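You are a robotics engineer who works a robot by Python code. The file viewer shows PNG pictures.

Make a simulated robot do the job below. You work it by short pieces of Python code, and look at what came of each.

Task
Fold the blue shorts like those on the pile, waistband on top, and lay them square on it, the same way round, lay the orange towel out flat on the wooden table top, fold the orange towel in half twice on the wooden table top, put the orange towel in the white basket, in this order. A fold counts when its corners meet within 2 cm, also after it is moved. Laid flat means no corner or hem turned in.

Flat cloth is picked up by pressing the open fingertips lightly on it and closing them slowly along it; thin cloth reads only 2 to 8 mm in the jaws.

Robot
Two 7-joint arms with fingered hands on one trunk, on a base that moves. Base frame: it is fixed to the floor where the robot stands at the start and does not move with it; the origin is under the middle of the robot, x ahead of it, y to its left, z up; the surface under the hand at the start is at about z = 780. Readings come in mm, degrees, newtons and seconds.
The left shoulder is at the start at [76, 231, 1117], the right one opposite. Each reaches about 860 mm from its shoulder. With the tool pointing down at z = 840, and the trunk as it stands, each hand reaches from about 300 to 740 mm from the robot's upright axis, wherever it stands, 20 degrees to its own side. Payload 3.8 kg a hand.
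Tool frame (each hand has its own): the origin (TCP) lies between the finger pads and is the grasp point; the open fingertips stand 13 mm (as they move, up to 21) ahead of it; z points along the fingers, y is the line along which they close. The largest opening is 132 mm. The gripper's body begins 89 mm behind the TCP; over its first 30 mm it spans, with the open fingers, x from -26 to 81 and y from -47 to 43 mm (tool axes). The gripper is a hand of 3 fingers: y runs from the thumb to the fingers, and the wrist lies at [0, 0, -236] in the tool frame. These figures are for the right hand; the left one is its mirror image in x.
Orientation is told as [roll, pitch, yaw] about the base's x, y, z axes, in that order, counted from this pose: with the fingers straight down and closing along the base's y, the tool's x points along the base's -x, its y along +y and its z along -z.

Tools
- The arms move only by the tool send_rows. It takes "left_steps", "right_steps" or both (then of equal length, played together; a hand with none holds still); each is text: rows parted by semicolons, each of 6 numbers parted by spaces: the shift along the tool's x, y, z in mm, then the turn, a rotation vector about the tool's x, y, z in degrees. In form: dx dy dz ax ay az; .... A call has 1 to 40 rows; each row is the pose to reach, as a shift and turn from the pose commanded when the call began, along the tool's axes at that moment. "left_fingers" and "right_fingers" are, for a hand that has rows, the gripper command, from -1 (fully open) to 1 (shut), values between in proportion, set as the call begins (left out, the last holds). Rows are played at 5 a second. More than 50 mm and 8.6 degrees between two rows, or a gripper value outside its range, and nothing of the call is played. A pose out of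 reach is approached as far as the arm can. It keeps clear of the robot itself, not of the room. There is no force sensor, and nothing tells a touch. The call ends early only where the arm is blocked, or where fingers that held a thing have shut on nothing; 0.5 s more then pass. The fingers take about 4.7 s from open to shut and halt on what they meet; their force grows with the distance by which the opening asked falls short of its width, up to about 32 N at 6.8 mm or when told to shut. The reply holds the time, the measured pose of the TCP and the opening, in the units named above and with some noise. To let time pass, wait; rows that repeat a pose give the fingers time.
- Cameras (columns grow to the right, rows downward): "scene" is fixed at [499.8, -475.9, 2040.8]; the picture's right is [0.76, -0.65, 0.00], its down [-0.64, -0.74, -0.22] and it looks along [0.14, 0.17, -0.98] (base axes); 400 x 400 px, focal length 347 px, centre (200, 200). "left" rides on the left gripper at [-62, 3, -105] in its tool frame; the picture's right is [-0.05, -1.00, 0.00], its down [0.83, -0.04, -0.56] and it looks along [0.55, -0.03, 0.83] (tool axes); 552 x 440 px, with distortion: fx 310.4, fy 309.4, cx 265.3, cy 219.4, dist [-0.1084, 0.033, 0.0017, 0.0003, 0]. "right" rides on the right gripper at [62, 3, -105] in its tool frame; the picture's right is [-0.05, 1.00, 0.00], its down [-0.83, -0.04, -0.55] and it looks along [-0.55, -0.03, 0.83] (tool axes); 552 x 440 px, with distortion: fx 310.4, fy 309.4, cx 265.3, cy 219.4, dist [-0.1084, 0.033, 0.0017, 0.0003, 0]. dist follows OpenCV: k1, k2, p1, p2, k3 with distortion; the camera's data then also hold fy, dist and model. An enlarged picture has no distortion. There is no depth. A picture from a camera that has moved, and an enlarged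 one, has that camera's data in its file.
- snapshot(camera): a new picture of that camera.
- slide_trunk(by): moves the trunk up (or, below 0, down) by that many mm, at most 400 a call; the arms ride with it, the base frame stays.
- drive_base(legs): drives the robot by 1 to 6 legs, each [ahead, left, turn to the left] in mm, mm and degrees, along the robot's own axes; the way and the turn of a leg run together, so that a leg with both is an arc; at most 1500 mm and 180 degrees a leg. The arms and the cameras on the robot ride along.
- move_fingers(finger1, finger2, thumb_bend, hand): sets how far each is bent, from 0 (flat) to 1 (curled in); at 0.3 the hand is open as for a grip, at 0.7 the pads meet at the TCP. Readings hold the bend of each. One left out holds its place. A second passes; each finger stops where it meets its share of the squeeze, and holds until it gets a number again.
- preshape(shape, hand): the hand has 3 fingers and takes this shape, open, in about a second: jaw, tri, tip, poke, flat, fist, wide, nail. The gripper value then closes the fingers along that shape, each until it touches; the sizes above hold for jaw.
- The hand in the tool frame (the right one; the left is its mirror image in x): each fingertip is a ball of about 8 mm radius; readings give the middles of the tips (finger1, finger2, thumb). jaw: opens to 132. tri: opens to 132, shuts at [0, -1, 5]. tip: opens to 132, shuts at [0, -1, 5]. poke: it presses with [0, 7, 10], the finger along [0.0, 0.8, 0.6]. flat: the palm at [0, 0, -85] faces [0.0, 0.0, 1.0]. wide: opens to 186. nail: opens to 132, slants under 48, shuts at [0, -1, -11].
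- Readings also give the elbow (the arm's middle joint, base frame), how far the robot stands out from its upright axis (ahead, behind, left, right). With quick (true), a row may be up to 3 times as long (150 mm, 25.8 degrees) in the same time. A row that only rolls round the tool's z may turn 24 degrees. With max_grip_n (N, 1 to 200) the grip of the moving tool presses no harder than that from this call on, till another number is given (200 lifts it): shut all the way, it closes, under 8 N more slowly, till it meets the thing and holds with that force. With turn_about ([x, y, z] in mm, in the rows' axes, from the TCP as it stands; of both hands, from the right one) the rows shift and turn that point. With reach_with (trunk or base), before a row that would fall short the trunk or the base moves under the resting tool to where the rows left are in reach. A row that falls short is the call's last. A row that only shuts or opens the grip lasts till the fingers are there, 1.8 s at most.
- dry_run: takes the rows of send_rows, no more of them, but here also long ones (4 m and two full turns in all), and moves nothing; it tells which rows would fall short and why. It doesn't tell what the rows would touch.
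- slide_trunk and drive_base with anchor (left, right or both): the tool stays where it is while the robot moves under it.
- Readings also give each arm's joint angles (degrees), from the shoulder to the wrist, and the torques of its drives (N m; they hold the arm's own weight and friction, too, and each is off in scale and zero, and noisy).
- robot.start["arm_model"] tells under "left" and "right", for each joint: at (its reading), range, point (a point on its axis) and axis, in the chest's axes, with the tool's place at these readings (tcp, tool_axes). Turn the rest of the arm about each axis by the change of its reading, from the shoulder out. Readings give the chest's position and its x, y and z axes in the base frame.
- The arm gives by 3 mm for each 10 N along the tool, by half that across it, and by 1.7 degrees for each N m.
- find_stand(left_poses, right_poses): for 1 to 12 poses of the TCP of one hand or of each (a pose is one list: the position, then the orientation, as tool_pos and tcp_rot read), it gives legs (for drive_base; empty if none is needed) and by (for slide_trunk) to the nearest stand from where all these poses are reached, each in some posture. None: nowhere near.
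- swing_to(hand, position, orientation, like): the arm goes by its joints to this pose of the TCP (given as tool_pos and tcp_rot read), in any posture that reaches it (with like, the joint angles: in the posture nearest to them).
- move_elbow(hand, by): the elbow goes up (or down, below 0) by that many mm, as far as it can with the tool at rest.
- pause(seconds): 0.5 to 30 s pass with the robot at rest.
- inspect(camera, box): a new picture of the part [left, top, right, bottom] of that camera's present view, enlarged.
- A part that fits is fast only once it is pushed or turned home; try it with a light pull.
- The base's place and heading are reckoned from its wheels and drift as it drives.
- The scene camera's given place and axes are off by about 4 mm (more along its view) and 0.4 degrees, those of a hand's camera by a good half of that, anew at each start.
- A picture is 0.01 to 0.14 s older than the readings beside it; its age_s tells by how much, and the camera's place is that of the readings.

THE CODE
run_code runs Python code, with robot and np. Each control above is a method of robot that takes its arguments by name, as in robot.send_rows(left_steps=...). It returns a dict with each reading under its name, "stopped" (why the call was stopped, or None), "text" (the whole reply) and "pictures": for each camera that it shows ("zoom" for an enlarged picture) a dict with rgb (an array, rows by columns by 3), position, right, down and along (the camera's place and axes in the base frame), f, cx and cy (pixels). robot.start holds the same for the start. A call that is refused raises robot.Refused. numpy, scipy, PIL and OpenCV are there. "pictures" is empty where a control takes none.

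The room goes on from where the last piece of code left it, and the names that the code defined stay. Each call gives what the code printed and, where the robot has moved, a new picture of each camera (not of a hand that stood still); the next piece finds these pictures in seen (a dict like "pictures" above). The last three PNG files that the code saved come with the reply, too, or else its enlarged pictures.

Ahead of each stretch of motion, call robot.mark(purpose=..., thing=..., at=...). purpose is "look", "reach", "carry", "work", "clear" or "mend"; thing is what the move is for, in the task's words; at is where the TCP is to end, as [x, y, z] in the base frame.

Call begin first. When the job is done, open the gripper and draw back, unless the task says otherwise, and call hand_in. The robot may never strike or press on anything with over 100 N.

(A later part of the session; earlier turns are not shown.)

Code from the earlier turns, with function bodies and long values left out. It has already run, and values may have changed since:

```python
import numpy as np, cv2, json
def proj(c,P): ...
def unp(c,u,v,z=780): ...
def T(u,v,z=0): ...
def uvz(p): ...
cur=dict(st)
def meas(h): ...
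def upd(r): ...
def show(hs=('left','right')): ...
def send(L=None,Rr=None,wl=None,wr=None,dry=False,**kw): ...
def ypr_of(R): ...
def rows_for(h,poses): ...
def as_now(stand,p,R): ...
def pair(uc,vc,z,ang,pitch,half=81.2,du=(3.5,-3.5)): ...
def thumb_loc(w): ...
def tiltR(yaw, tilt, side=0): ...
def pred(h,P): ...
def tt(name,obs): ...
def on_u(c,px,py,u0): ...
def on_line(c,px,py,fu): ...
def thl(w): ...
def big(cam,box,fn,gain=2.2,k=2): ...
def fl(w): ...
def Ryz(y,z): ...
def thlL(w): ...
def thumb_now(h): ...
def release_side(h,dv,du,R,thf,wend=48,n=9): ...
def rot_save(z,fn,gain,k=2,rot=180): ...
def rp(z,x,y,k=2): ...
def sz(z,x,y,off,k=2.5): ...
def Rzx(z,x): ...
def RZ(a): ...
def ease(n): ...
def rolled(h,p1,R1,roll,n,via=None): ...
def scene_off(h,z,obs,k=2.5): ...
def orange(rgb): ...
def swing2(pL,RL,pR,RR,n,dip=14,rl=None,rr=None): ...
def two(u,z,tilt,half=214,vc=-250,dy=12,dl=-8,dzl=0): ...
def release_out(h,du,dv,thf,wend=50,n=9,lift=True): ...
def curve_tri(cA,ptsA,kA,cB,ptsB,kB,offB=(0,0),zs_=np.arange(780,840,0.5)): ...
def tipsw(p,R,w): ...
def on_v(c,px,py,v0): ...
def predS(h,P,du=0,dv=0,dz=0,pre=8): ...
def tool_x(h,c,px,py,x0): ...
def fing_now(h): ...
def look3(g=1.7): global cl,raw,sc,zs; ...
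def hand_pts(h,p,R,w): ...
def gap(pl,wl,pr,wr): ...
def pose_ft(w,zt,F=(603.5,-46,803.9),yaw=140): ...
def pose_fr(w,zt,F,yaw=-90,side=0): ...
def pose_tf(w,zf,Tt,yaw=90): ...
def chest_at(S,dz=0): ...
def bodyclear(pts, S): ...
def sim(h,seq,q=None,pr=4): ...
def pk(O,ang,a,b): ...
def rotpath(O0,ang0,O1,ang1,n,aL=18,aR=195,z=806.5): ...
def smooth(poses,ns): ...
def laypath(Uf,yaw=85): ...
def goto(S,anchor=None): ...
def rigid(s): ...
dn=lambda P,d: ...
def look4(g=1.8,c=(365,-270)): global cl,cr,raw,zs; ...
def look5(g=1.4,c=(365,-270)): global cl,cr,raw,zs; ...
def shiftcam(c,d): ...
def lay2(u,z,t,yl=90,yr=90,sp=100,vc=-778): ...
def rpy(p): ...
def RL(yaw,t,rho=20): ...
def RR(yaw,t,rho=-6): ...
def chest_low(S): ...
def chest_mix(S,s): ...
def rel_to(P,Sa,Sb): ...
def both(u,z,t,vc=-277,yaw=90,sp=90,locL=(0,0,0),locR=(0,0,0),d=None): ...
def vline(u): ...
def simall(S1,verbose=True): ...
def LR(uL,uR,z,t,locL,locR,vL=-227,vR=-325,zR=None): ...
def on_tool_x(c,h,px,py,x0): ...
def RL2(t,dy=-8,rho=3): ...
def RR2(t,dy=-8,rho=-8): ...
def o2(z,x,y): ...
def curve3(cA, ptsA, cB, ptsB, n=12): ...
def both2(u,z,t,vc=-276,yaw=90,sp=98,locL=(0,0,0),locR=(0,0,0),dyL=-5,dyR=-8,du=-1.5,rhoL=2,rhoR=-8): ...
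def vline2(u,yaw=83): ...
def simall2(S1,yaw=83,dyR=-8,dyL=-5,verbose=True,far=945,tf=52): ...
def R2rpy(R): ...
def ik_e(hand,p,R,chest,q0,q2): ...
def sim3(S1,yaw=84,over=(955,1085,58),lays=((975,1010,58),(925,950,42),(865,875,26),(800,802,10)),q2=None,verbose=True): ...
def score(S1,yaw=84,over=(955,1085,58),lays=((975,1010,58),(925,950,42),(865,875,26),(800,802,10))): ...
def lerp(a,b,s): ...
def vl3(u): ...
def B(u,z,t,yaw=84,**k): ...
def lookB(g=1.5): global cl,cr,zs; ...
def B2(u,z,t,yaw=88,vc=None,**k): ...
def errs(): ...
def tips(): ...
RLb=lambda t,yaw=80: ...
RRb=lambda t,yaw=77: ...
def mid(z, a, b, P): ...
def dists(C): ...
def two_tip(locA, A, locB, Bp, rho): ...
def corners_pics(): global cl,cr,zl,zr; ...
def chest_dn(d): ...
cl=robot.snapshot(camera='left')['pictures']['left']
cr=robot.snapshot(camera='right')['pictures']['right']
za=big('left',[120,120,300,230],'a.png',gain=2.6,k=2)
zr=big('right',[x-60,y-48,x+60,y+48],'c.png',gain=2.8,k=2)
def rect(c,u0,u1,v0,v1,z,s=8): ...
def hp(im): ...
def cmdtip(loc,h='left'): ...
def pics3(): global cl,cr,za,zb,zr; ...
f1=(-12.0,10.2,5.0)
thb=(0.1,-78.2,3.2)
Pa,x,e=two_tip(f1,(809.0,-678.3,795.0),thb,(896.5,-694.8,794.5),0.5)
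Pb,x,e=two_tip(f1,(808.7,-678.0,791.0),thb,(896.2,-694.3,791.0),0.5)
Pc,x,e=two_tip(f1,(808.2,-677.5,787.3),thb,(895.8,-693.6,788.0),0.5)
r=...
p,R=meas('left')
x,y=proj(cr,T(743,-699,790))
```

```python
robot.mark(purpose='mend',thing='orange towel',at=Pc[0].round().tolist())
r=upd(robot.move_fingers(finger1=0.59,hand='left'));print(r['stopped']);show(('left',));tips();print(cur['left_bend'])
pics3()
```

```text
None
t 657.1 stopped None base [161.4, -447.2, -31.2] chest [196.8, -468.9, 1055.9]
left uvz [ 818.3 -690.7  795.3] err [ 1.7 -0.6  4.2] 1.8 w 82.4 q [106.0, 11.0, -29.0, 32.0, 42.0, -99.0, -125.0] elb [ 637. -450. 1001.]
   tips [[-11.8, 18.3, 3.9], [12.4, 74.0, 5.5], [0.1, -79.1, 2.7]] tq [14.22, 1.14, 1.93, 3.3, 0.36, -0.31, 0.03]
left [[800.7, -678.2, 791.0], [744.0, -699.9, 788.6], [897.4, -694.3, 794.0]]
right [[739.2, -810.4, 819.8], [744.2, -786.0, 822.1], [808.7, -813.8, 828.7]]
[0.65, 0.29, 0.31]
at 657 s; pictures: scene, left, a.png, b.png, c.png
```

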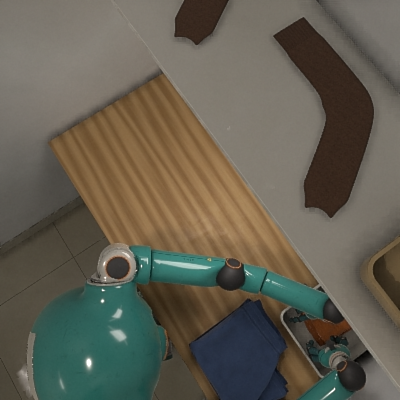

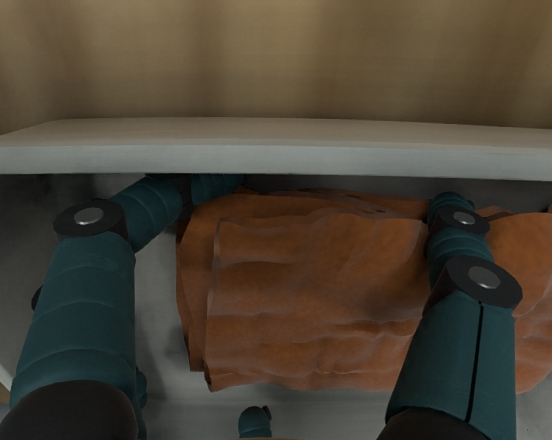

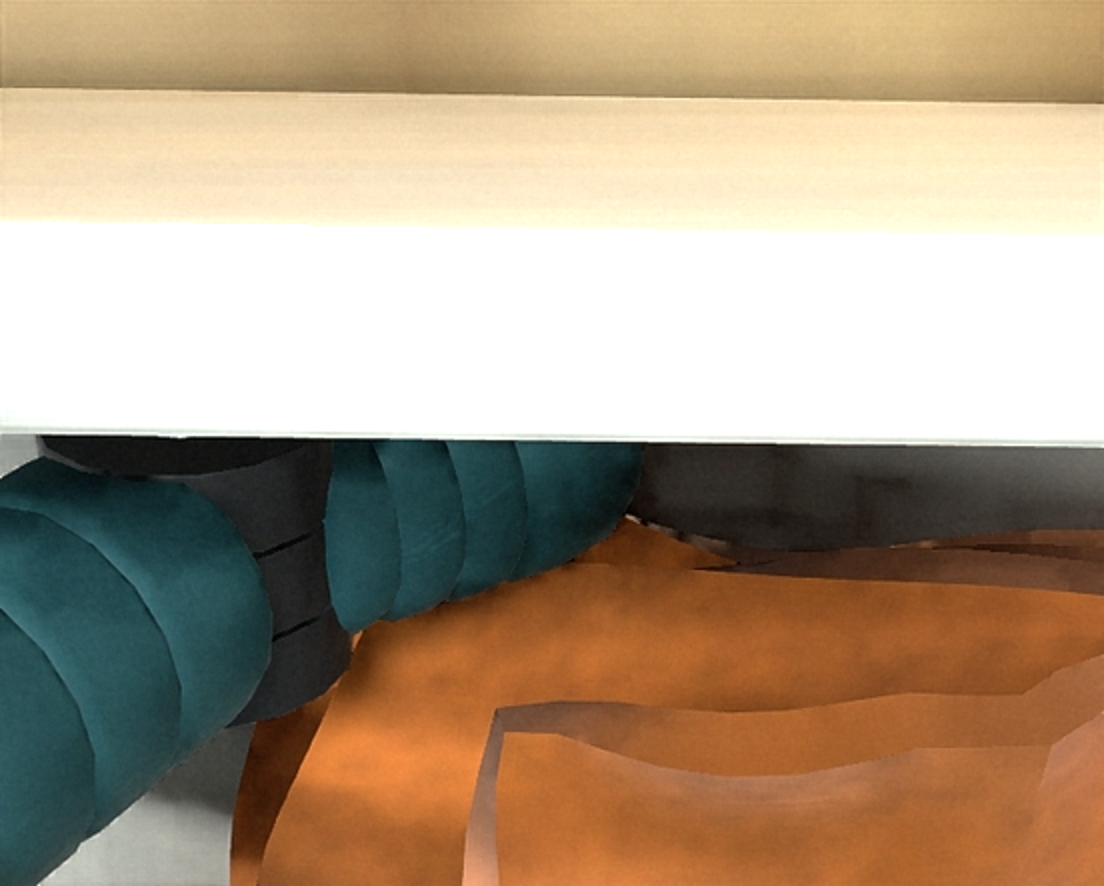

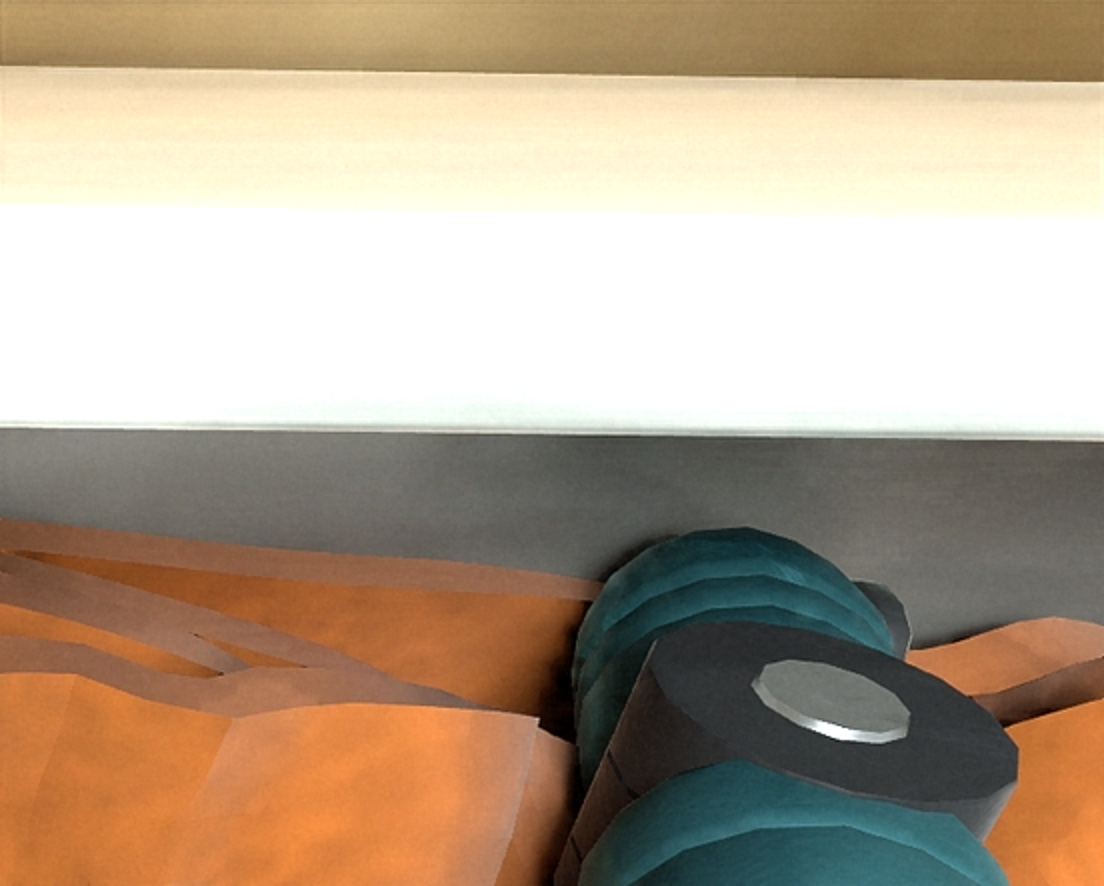

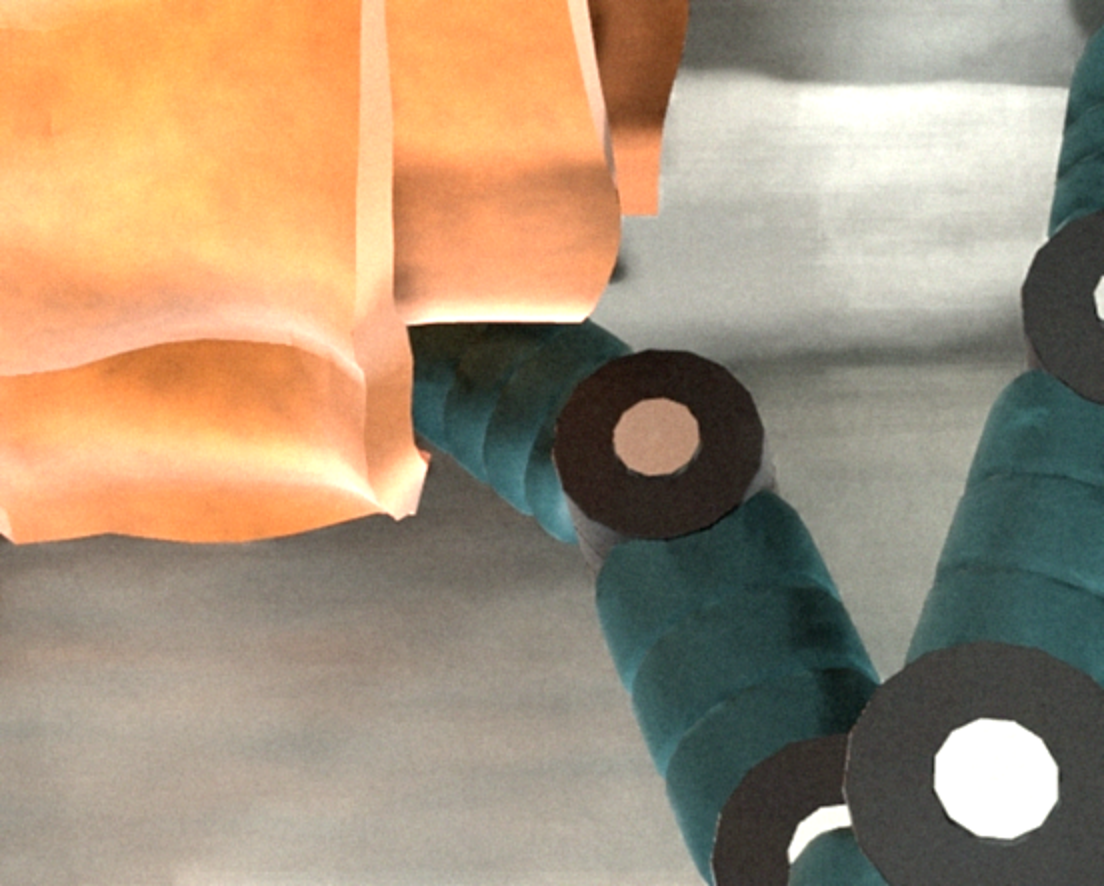

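```python
r=upd(robot.pause(seconds=0.8));show(('left',));tips();print(cur['left_bend'])
pics3()
```

```text
t 657.9 stopped None base [161.4, -447.2, -31.2] chest [196.9, -468.9, 1055.9]
left uvz [ 818.3 -690.6  795.6] err [ 1.7 -0.5  4.5] 1.7 w 86.1 q [107.0, 11.0, -29.0, 32.0, 42.0, -99.0, -126.0] elb [ 637. -451. 1002.]
   tips [[-10.6, 21.0, 4.1], [11.4, 75.1, 4.7], [0.1, -79.1, 2.7]] tq [14.49, 1.09, 1.9, 3.12, 0.37, -0.43, 0.09]
left [[797.9, -679.1, 791.1], [742.9, -698.8, 789.8], [897.4, -694.2, 794.1]]
right [[739.2, -810.5, 819.7], [744.2, -786.1, 822.0], [808.7, -813.9, 828.6]]
[0.62, 0.29, 0.31]
at 658 s; pictures: scene, left, a.png, b.png, c.png
```

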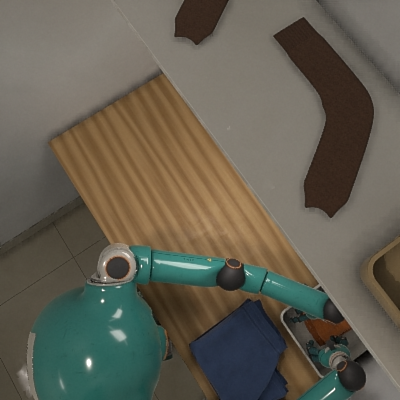

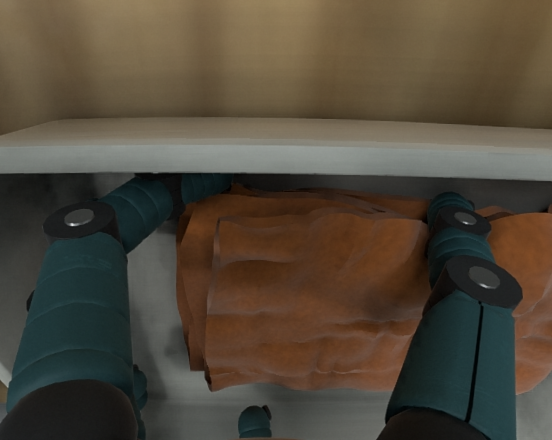

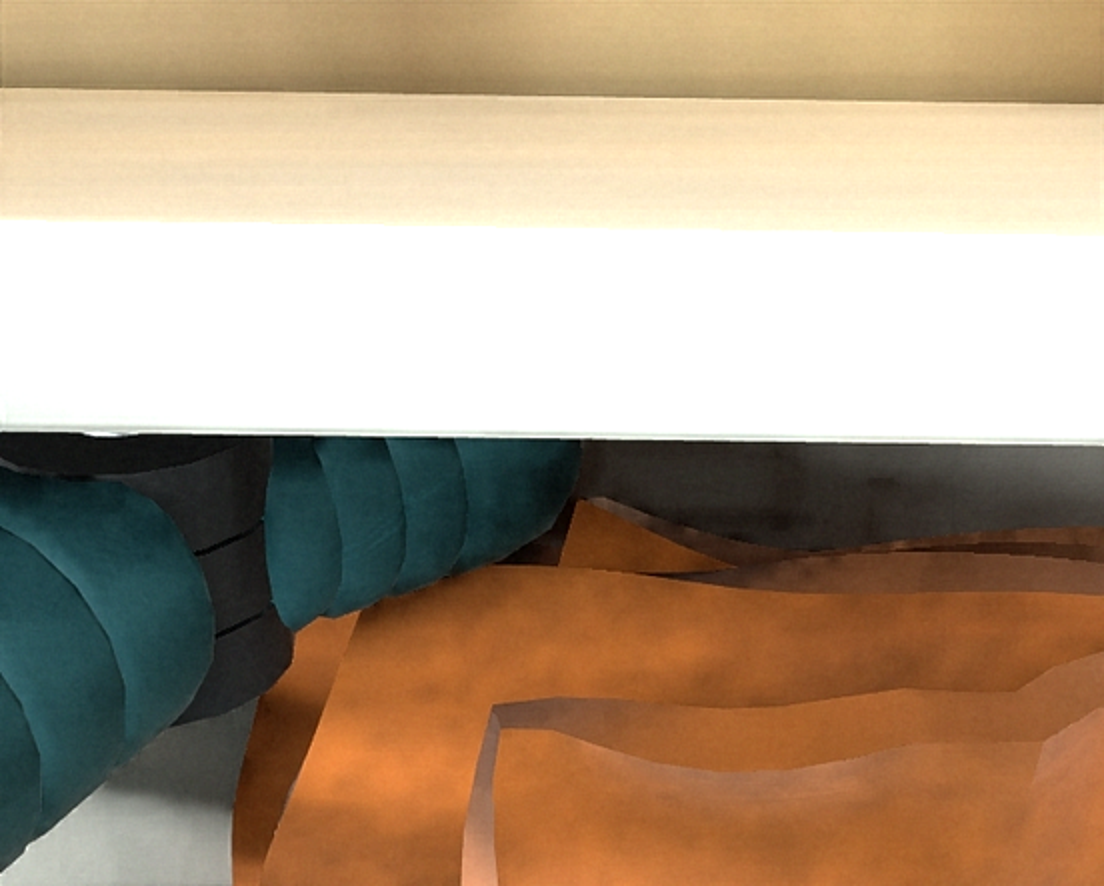

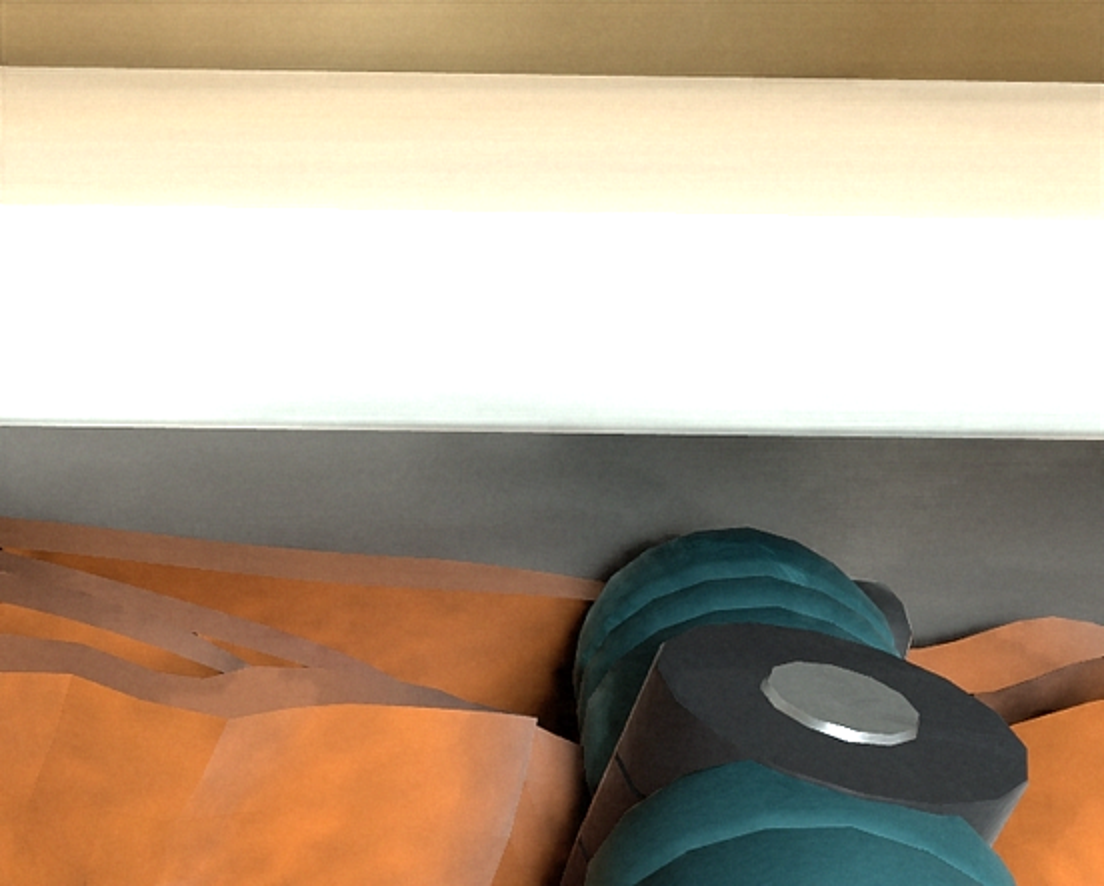

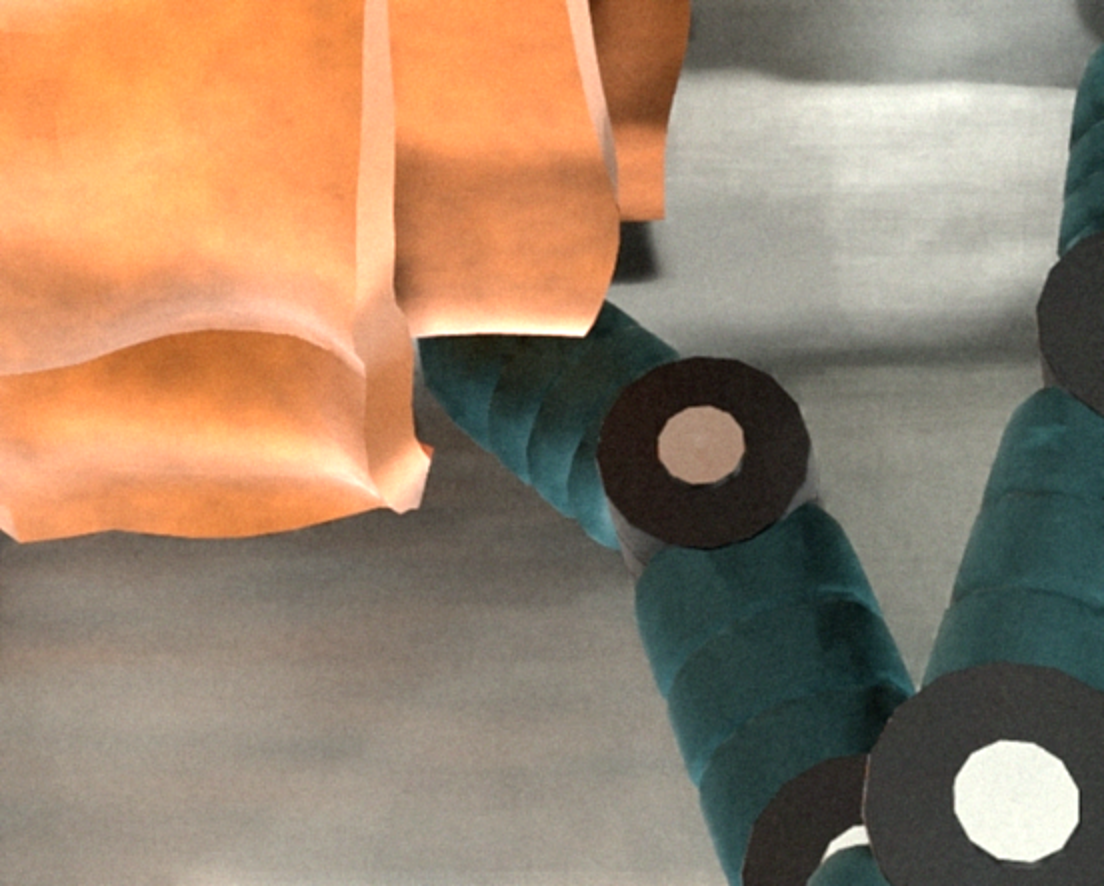

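```python
curve3(za,[(470,567),(520,564),(560,567),(600,570)],zr,[(588,335),(540,333),(480,335),(415,336)])
for z in (786,788,790):print('L2',z,[uvz(unp(za,x/2,y/2,z)).round(1).tolist() for x,y in [(578,498),(660,536),(735,568),(560,564)]])
for z in (792,795,798):print('L3 edge top',z,[uvz(unp(za,x/2,y/2,z)).round(1).tolist() for x,y in [(490,564),(560,567),(650,573),(830,590)]])
for z in (792,795,798): print('L3',z,uvz(unp(zr,588/2,335/2,z)).round(1),uvz(unp(zr,415/2,336/2,z)).round(1))
print('L1',uvz(unp(zr,665/2,218/2,784)).round(1))
tt('L4',[o2(za,495,716),o2(zr,405,513)])
z2=big('left',[200,185,270,230],'a.png',gain=5,k=2)
```

```text
(470, 567) [([798.0, -688.0, 794.0], [458.0, 335.0], np.float64(0.0))]
(520, 564) [([801.0, -688.0, 793.0], [420.0, 336.0], np.float64(0.0))]
(560, 567) [([803.0, -688.0, 793.0], [415.0, 336.0], np.float64(1.0))]
(600, 570) [([804.0, -687.0, 793.0], [415.0, 336.0], np.float64(2.3))]
L2 786 [[804.5, -686.5, 786.0], [810.1, -689.5, 786.0], [815.3, -692.0, 786.0], [803.0, -691.7, 786.0]]
L2 788 [[804.7, -685.5, 788.0], [810.2, -688.4, 788.0], [815.3, -690.9, 788.0], [803.2, -690.6, 788.0]]
L2 790 [[804.9, -684.5, 790.0], [810.3, -687.3, 790.0], [815.3, -689.7, 790.0], [803.5, -689.4, 790.0]]
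L3 edge top 792 [[799.1, -688.3, 792.0], [803.7, -688.5, 792.0], [809.6, -689.0, 792.0], [821.6, -690.3, 792.0]]
L3 edge top 795 [[799.5, -686.6, 795.0], [804.0, -686.8, 795.0], [809.8, -687.3, 795.0], [821.5, -688.5, 795.0]]
L3 edge top 798 [[800.0, -684.9, 798.0], [804.3, -685.1, 798.0], [810.0, -685.6, 798.0], [821.3, -686.8, 798.0]]
L3 792 [ 787.9 -683.8  792. ] [ 802.3 -685.6  792. ]
L3 795 [ 786.9 -688.2  795. ] [ 801.  -689.9  795. ]
L3 798 [ 785.9 -692.6  798. ] [ 799.6 -694.3  798. ]
L1 [ 780.6 -688.   784. ]
L4 [ 801.3 -688.2  810. ] [0.1 0.1]
at 658 s; pictures: a.png
```

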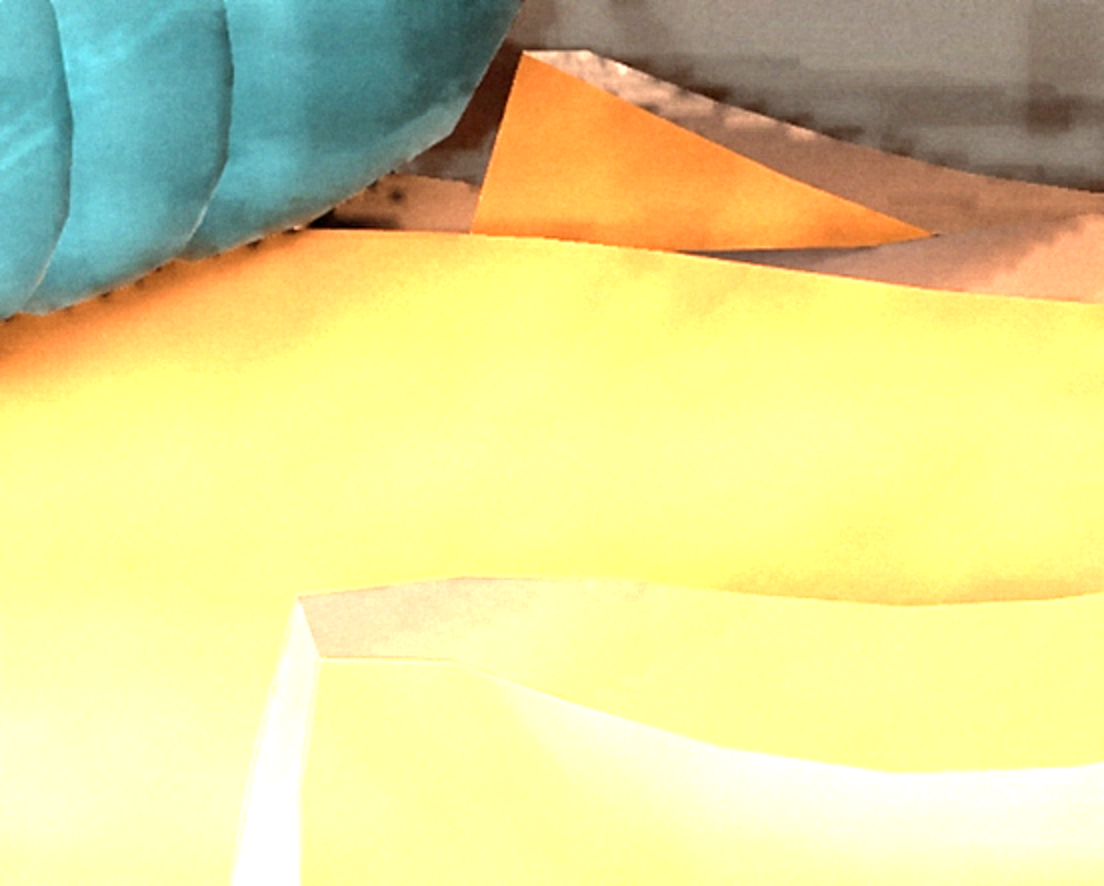

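```python
f1=(-11.8,23.5,4.6);thb=(0.1,-79.1,2.7)
th0=cmdtip(thb);print(th0,cmdtip(f1))
A=(th0[0]+0.3,th0[1],789.0)
Pa,x,e=two_tip(thb,A,f1,(794,-679.0,790.5),0.5);print(x,e)
Pb,x,e=two_tip(thb,A,f1,(794,-680.8,794.0),0.3);print(x,e)
Pc,x,e=two_tip(thb,A,f1,(794,-682.5,797.0),0.0);print(x,e)
r=robot.dry_run(left_steps=rows_for('left',[Pa,Pb,Pc]));print(r['text'].split('\n')[0][:200])
if 'every row is in reach' in r['text']:
    robot.mark(purpose='mend',thing='orange towel',at=Pc[0].round().tolist())
    r=send(L=[Pa,Pb,Pc]);show(('left',));tips();print(cur['left_bend'])
    pics3()
```

```text
[ 896.87557417 -693.66844916  788.48903231] [ 794.91170431 -677.08587489  787.88283614]
[88.51440547 -1.94898704] [ 0.90934278 -0.1292812  -0.01322095]
[89.50732415 -3.86725952] [ 0.78287682 -0.09764338 -0.03793895]
[90.45640257 -5.49857635] [ 0.77407472 -0.0837913  -0.06002069]
left hand would fall short: row 3 (row 3: the arm is stretched; short by 3.0 mm and 2.0 degrees; the last pose is in reach with the trunk moved by -50.0 mm; with reach_with the robot looks for a place
at 658 s; pictures: scene
```

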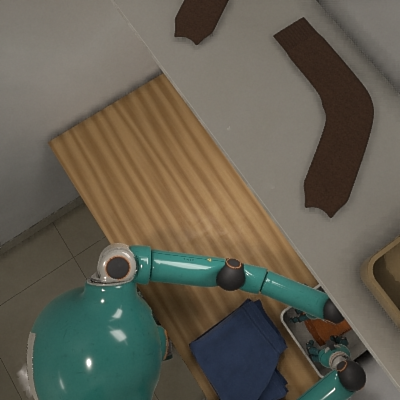

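```python
Pa,x,e=two_tip(thb,(897.3,-693.8,790.0),f1,(794,-679.0,790.8),0.5);print(x,e)
Pb,x,e=two_tip(thb,(897.3,-694.0,791.5),f1,(794,-681.0,794.8),0.8);print(x,e)
Pc,x,e=two_tip(thb,(897.3,-694.2,793.0),f1,(794,-683.0,798.5),1.0);print(x,e)
r=robot.dry_run(left_steps=rows_for('left',[Pa,Pb,Pc]));print(r['text'].split('\n')[0][:200])
if 'every row is in reach' in r['text']:
    robot.mark(purpose='mend',thing='orange towel',at=Pc[0].round().tolist())
    r=send(L=[Pa,Pb,Pc]);show(('left',));tips();print(cur['left_bend'])
    pics3()
```

```text
[88.45202028 -1.56100619] [ 1.04194746 -0.14928203 -0.00806962]
[89.42980487 -2.98109774] [ 0.85462799 -0.10755247 -0.02730218]
[90.41652486 -4.22688457] [ 0.74019692 -0.08025371 -0.03941084]
every row is in reach
t 659.1 stopped None base [161.4, -447.1, -31.2] chest [197.1, -469.2, 1055.8]
left uvz [ 818.9 -694.7  801.1] err [1.6 0.2 0.8] 1.7 w 91.6 q [114.0, 8.0, -27.0, 14.0, 44.0, -94.0, -129.0] elb [ 622. -475. 1042.]
   tips [[-11.9, 27.2, 4.8], [12.4, 73.9, 5.3], [0.1, -79.1, 2.7]] tq [17.98, 2.22, 1.23, 4.2, 0.29, -0.17, 0.04]
left [[791.4, -683.2, 797.3], [745.0, -708.0, 799.2], [897.8, -693.9, 795.0]]
right [[739.4, -810.5, 819.8], [744.4, -786.0, 822.1], [808.9, -813.9, 828.7]]
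[0.59, 0.29, 0.31]
at 659 s; pictures: scene, left, a.png, b.png, c.png
```

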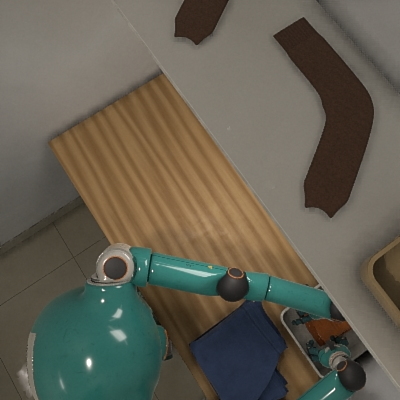

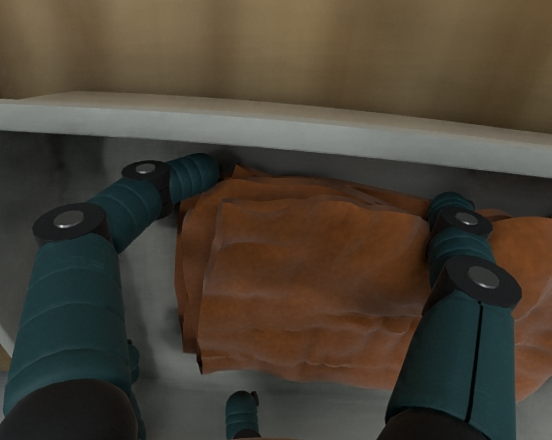

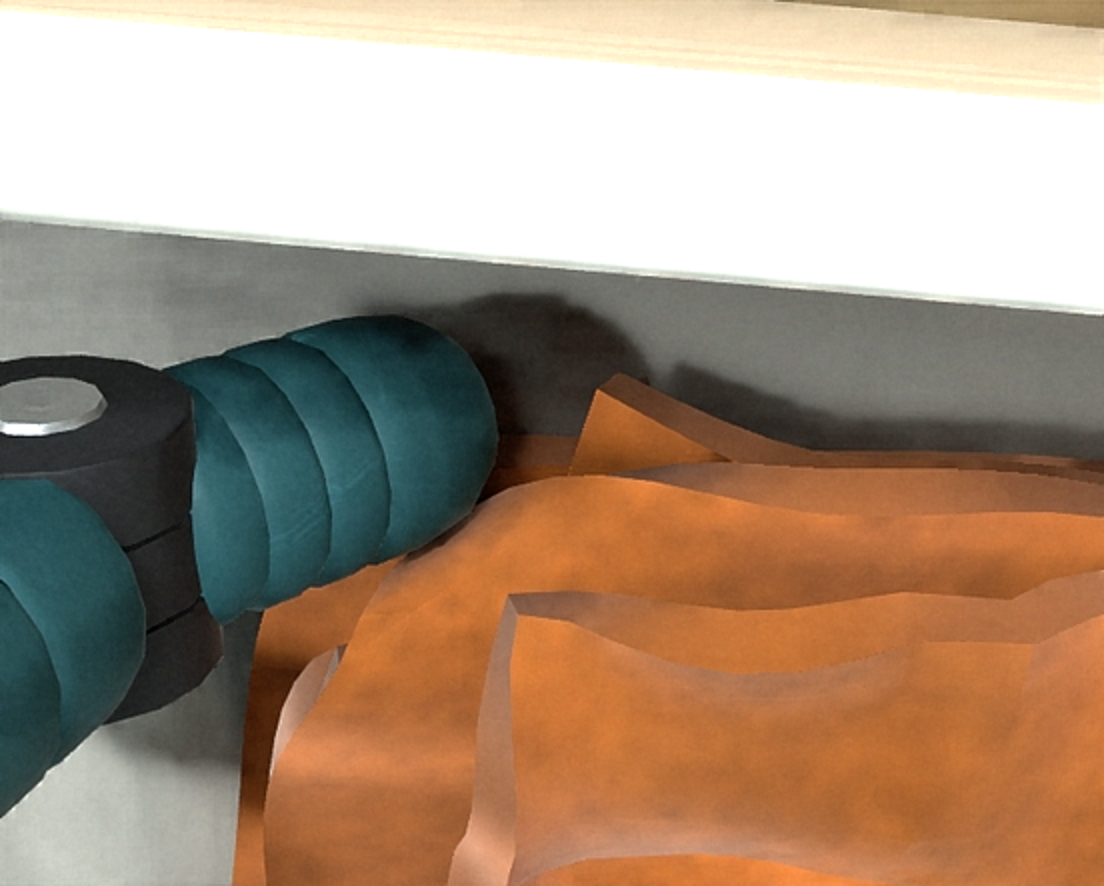

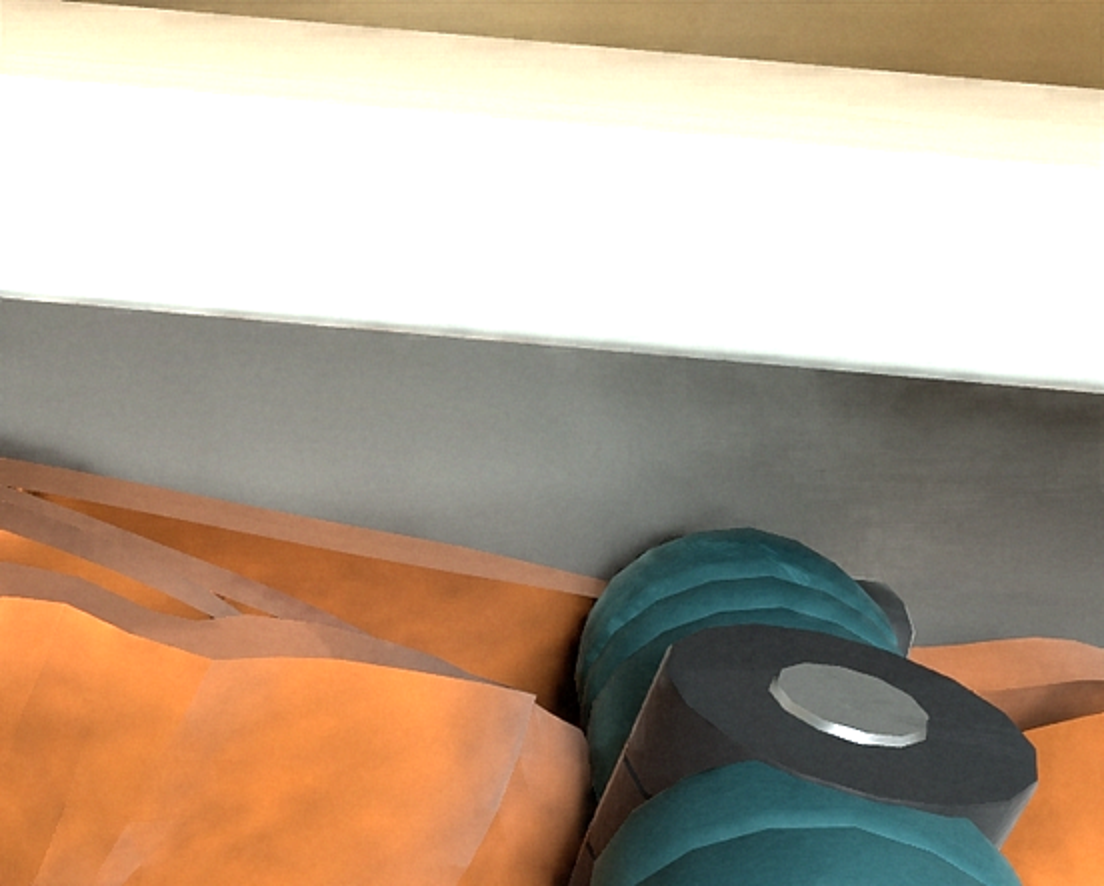

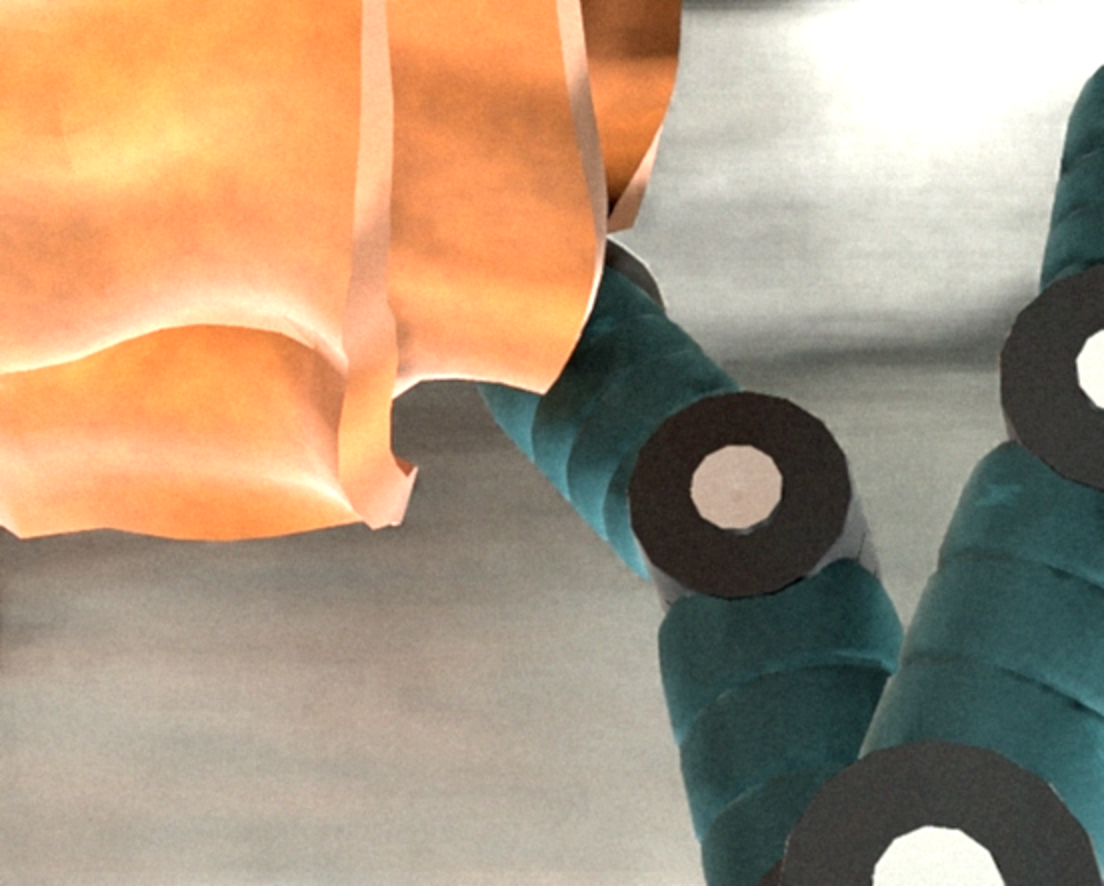

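```python
curve3(za,[(405,557),(450,530),(490,498),(540,480),(590,475)],zr,[(545,392),(500,384),(460,379),(420,382),(393,398)])
for z in (786,788,790,792):print('L2',z,[uvz(unp(za,x/2,y/2,z)).round(1).tolist() for x,y in [(598,390),(660,426),(728,460),(570,472)]])
for z in (795,798,801):print('L3 edge top',z,[uvz(unp(za,x/2,y/2,z)).round(1).tolist() for x,y in [(590,475),(680,490),(800,510)]])
print('L1',uvz(unp(zr,634/2,227/2,784)).round(1), 'L1 edge',[uvz(unp(za,x/2,y/2,782)).round(1).tolist() for x,y in [(500,435),(575,437)]],[uvz(unp(za,x/2,y/2,786.5)).round(1).tolist() for x,y in [(500,466),(565,469)]])
tt('L4',[o2(za,512,605),o2(zr,385,526)])
print(uvz(unp(za,378/2,432/2,797.3)))
```

```text
(405, 557) [([794.0, -692.0, 801.0], [480.0, 382.0], np.float64(0.0))]
(450, 530) [([797.0, -691.0, 800.0], [450.0, 380.0], np.float64(0.1))]
(490, 498) [([799.0, -689.0, 799.0], [430.0, 381.0], np.float64(0.0))]
(540, 480) [([803.0, -687.0, 799.0], [395.0, 397.0], np.float64(0.0))]
(590, 475) [([804.0, -686.0, 798.0], [393.0, 398.0], np.float64(1.4))]
L2 786 [[804.8, -686.4, 786.0], [809.1, -688.8, 786.0], [814.0, -691.0, 786.0], [802.8, -692.9, 786.0]]
L2 788 [[805.0, -685.5, 788.0], [809.3, -687.8, 788.0], [814.1, -690.0, 788.0], [803.1, -691.9, 788.0]]
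L2 790 [[805.2, -684.5, 790.0], [809.5, -686.8, 790.0], [814.2, -689.0, 790.0], [803.3, -690.8, 790.0]]
L2 792 [[805.5, -683.6, 792.0], [809.6, -685.9, 792.0], [814.3, -688.0, 792.0], [803.6, -689.8, 792.0]]
L3 edge top 795 [[805.3, -688.3, 795.0], [811.3, -688.9, 795.0], [819.4, -689.7, 795.0]]
L3 edge top 798 [[805.7, -686.8, 798.0], [811.5, -687.3, 798.0], [819.3, -688.1, 798.0]]
L3 edge top 801 [[806.1, -685.2, 801.0], [811.7, -685.8, 801.0], [819.3, -686.5, 801.0]]
L1 [ 782.8 -686.9  784. ] L1 edge [[797.1, -692.5, 782.0], [802.6, -692.1, 782.0]] [[797.9, -692.6, 786.5], [802.5, -692.5, 786.5]]
L4 [ 802.4 -688.6  811.3] [0.3 0.3]
[ 791.96750215 -685.22213701  797.3       ]
at 659 s; pictures: none, as the robot has not moved
```

```python
f1=(-11.9,27.2,4.8);thb=(0.1,-79.1,2.7)
print(cmdtip(f1),cmdtip(thb))
Pc,x,e=two_tip(f1,(791.5,-684.6,801.3),thb,(897.3,-694.2,798.5),0.8);print(x,e)
r=robot.dry_run(left_steps=rows_for('left',[Pc]));print(r['text'].split('\n')[0][:200])
if 'every row is in reach' in r['text']:
    robot.mark(purpose='mend',thing='orange towel',at=Pc[0].round().tolist())
    r=send(L=[Pc]);tips()
    r=upd(robot.move_fingers(finger1=0.675,hand='left'));show(('left',));tips();print(cur['left_bend'])
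    pics3()
```

```text
[ 791.0347897  -683.01069466  798.53213581] [ 897.3 -694.2  793. ]
[91.24064181 -2.74123338] [ 0.72104172 -0.06542533 -0.01908218]
every row is in reach
left [[792.1, -683.4, 799.4], [744.3, -708.8, 799.9], [895.1, -692.6, 798.4]]
right [[739.3, -810.7, 819.7], [744.3, -786.3, 822.0], [808.8, -814.1, 828.6]]
t 660.9 stopped None base [161.4, -447.2, -31.2] chest [197.2, -469.3, 1055.8]
left uvz [ 817.9 -694.8  803.5] err [ 0.1  1.3 -0.3] 1.3 w 78.6 q [111.0, 9.0, -28.0, 22.0, 43.0, -97.0, -125.0] elb [ 629. -466. 1027.]
   tips [[-12.3, 14.7, 4.4], [12.4, 73.9, 5.3], [0.1, -77.2, 3.0]] tq [19.35, 3.34, 1.88, 5.48, -0.04, 0.03, 0.09]
left [[802.8, -682.9, 799.4], [744.2, -709.0, 800.3], [895.0, -693.0, 798.5]]
right [[739.4, -810.6, 819.5], [744.4, -786.1, 821.8], [808.9, -814.0, 828.4]]
[0.65, 0.29, 0.31]
at 661 s; pictures: scene, left, a.png, b.png, c.png
```

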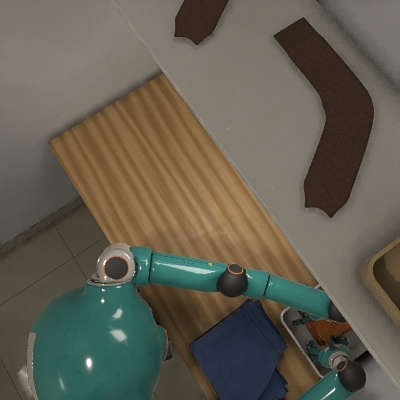

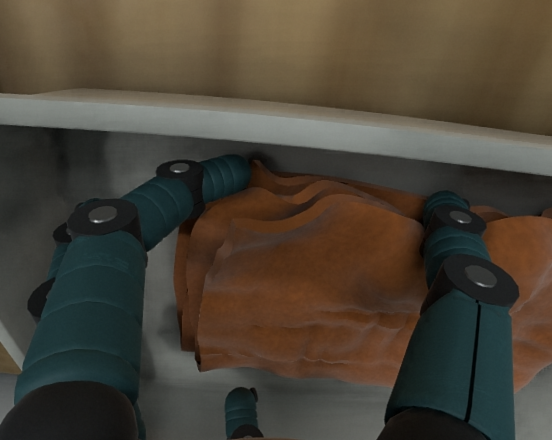

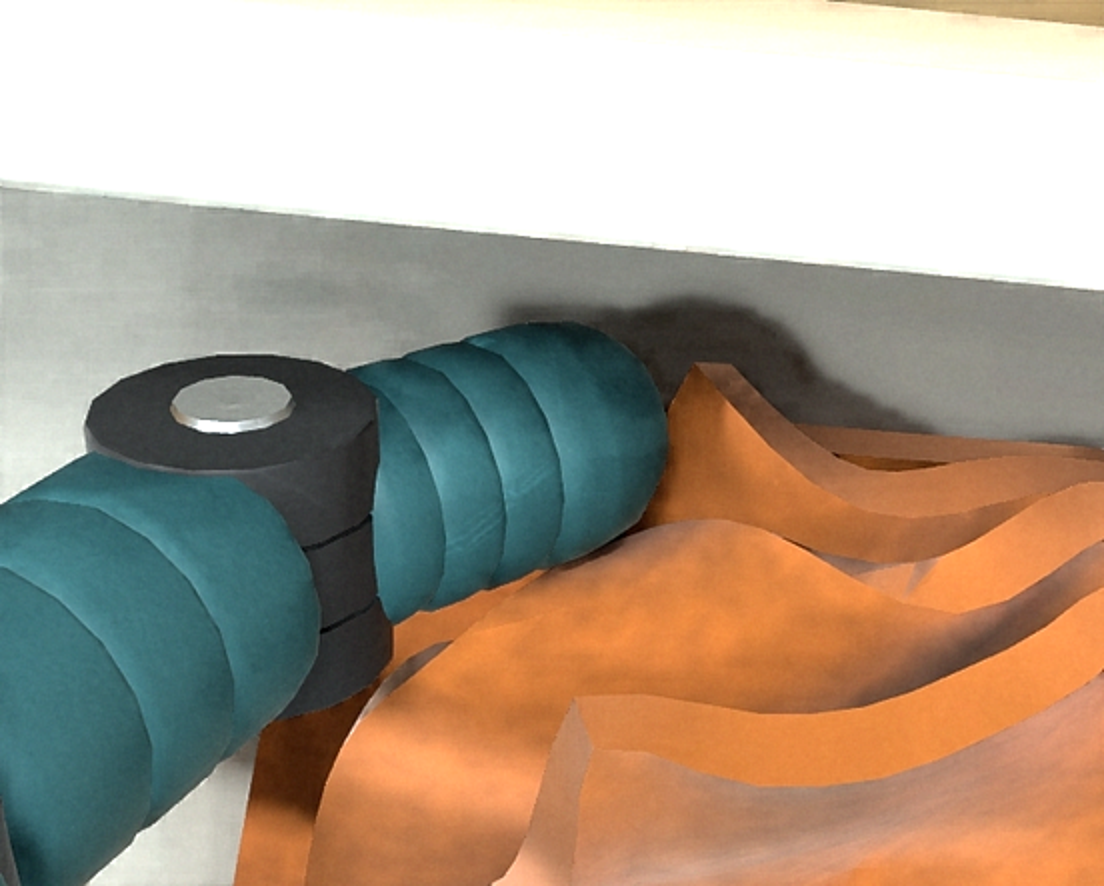

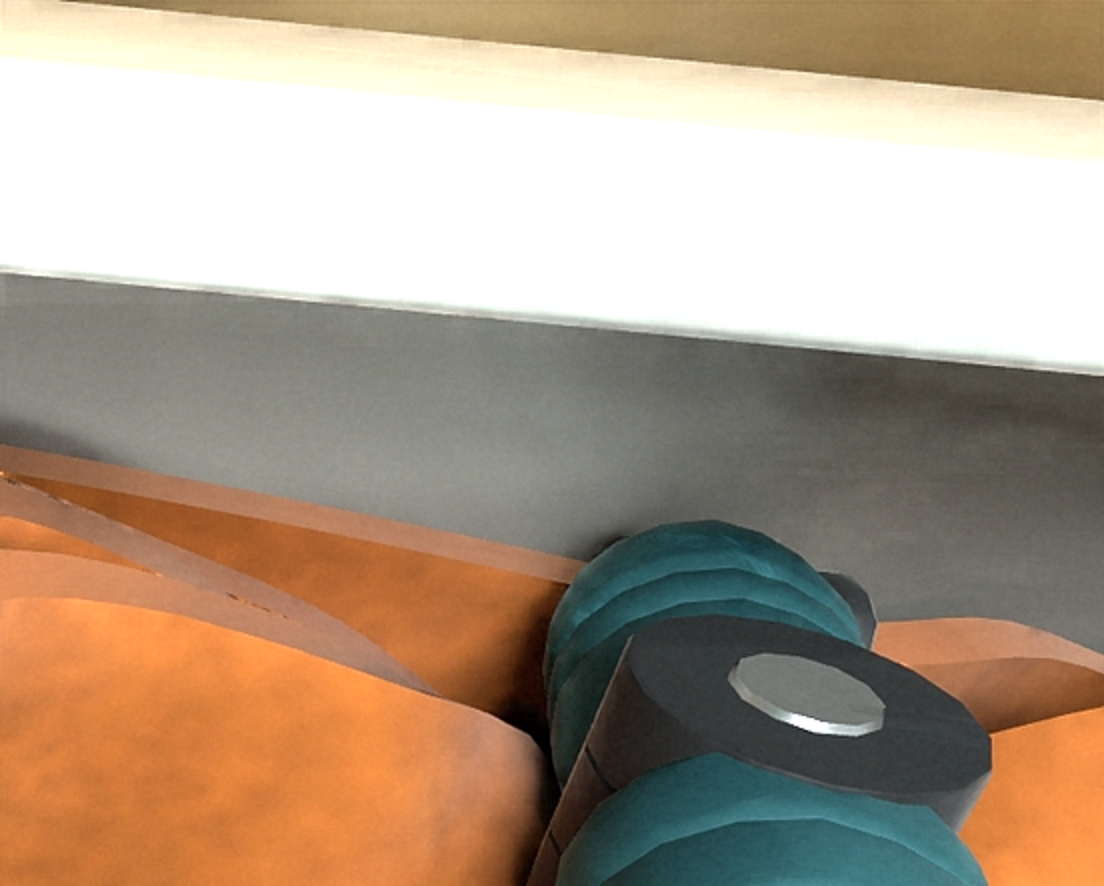

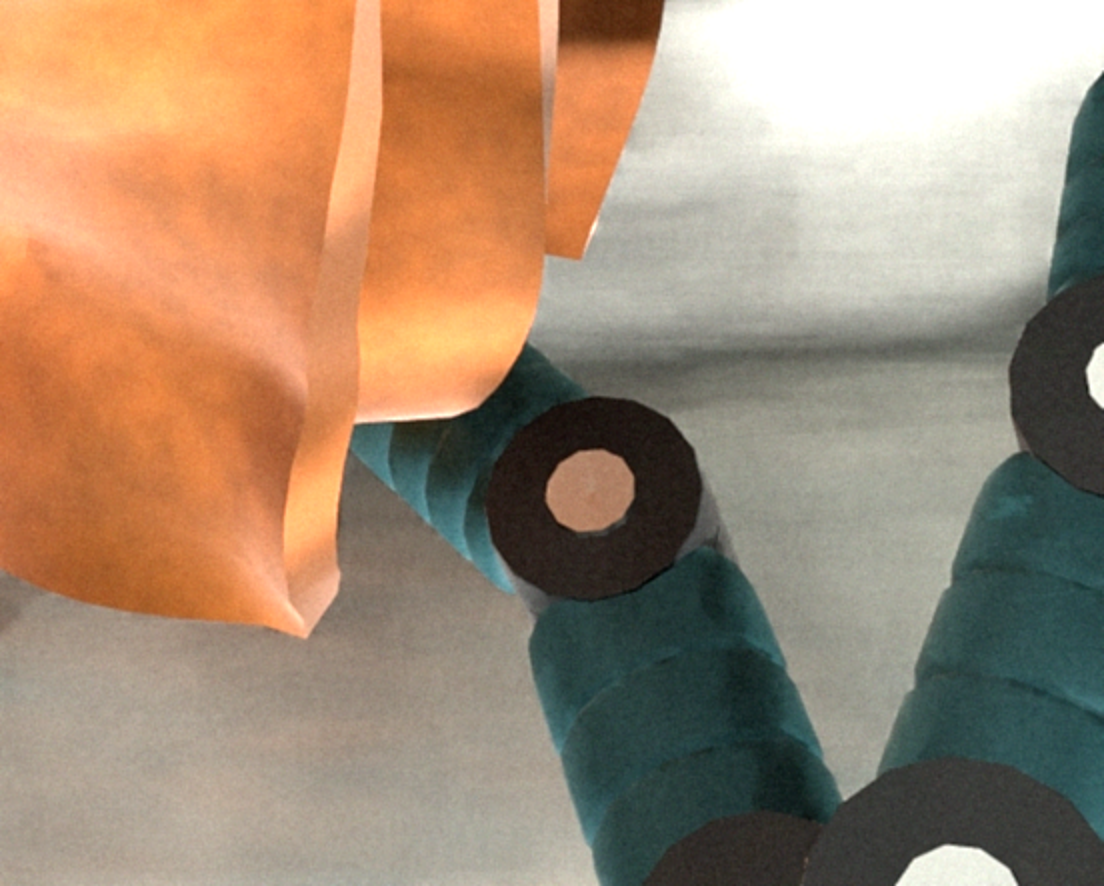

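```python
f1=(-12.1,13.0,4.6);thb=(0.1,-77.2,3.0)
print(cmdtip(f1),cmdtip(thb))
Pa,x,e=two_tip(f1,(806,-685.5,804.5),thb,(896.3,-694.2,801.5),0.8);print(x,e)
Pc,x,e=two_tip(f1,(808.5,-686.5,807.5),thb,(898.3,-694.2,804.0),0.8);print(x,e)
r=robot.dry_run(left_steps=rows_for('left',[Pa,Pc]));print(r['text'].split('\n')[0][:200])
if 'every row is in reach' in r['text']:
    robot.mark(purpose='mend',thing='orange towel',at=Pc[0].round().tolist())
    r=send(L=[Pa,Pc]);show(('left',));tips();print(cur['left_bend'])
    pics3()
```

```text
[ 805.68546417 -684.08996961  800.8178432 ] [ 896.10940862 -694.31101457  798.27215838]
[92.18767727 -3.03552059] [ 0.26627298 -0.02565422 -0.00884641]
[92.79158202 -3.36831472] [ 0.83423535 -0.07153249 -0.03251556]
every row is in reach
t 662.2 stopped None base [161.4, -447.2, -31.2] chest [197.0, -469.2, 1055.9]
left uvz [ 819.3 -696.5  809.3] err [-1.7  1.5 -1. ] 1.4 w 77.5 q [118.0, 7.0, -25.0, 8.0, 41.0, -92.0, -130.0] elb [ 614. -484. 1060.]
   tips [[-11.8, 12.8, 4.7], [12.4, 73.9, 5.3], [-0.2, -78.9, 2.4]] tq [19.07, 4.13, 1.2, 5.49, 0.18, 0.01, 0.14]
left [[805.9, -685.4, 804.9], [745.9, -712.2, 806.8], [898.0, -693.0, 804.1]]
right [[739.3, -810.6, 819.9], [744.3, -786.2, 822.2], [808.8, -814.0, 828.8]]
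[0.67, 0.29, 0.29]
at 662 s; pictures: scene, left, a.png, b.png, c.png
```

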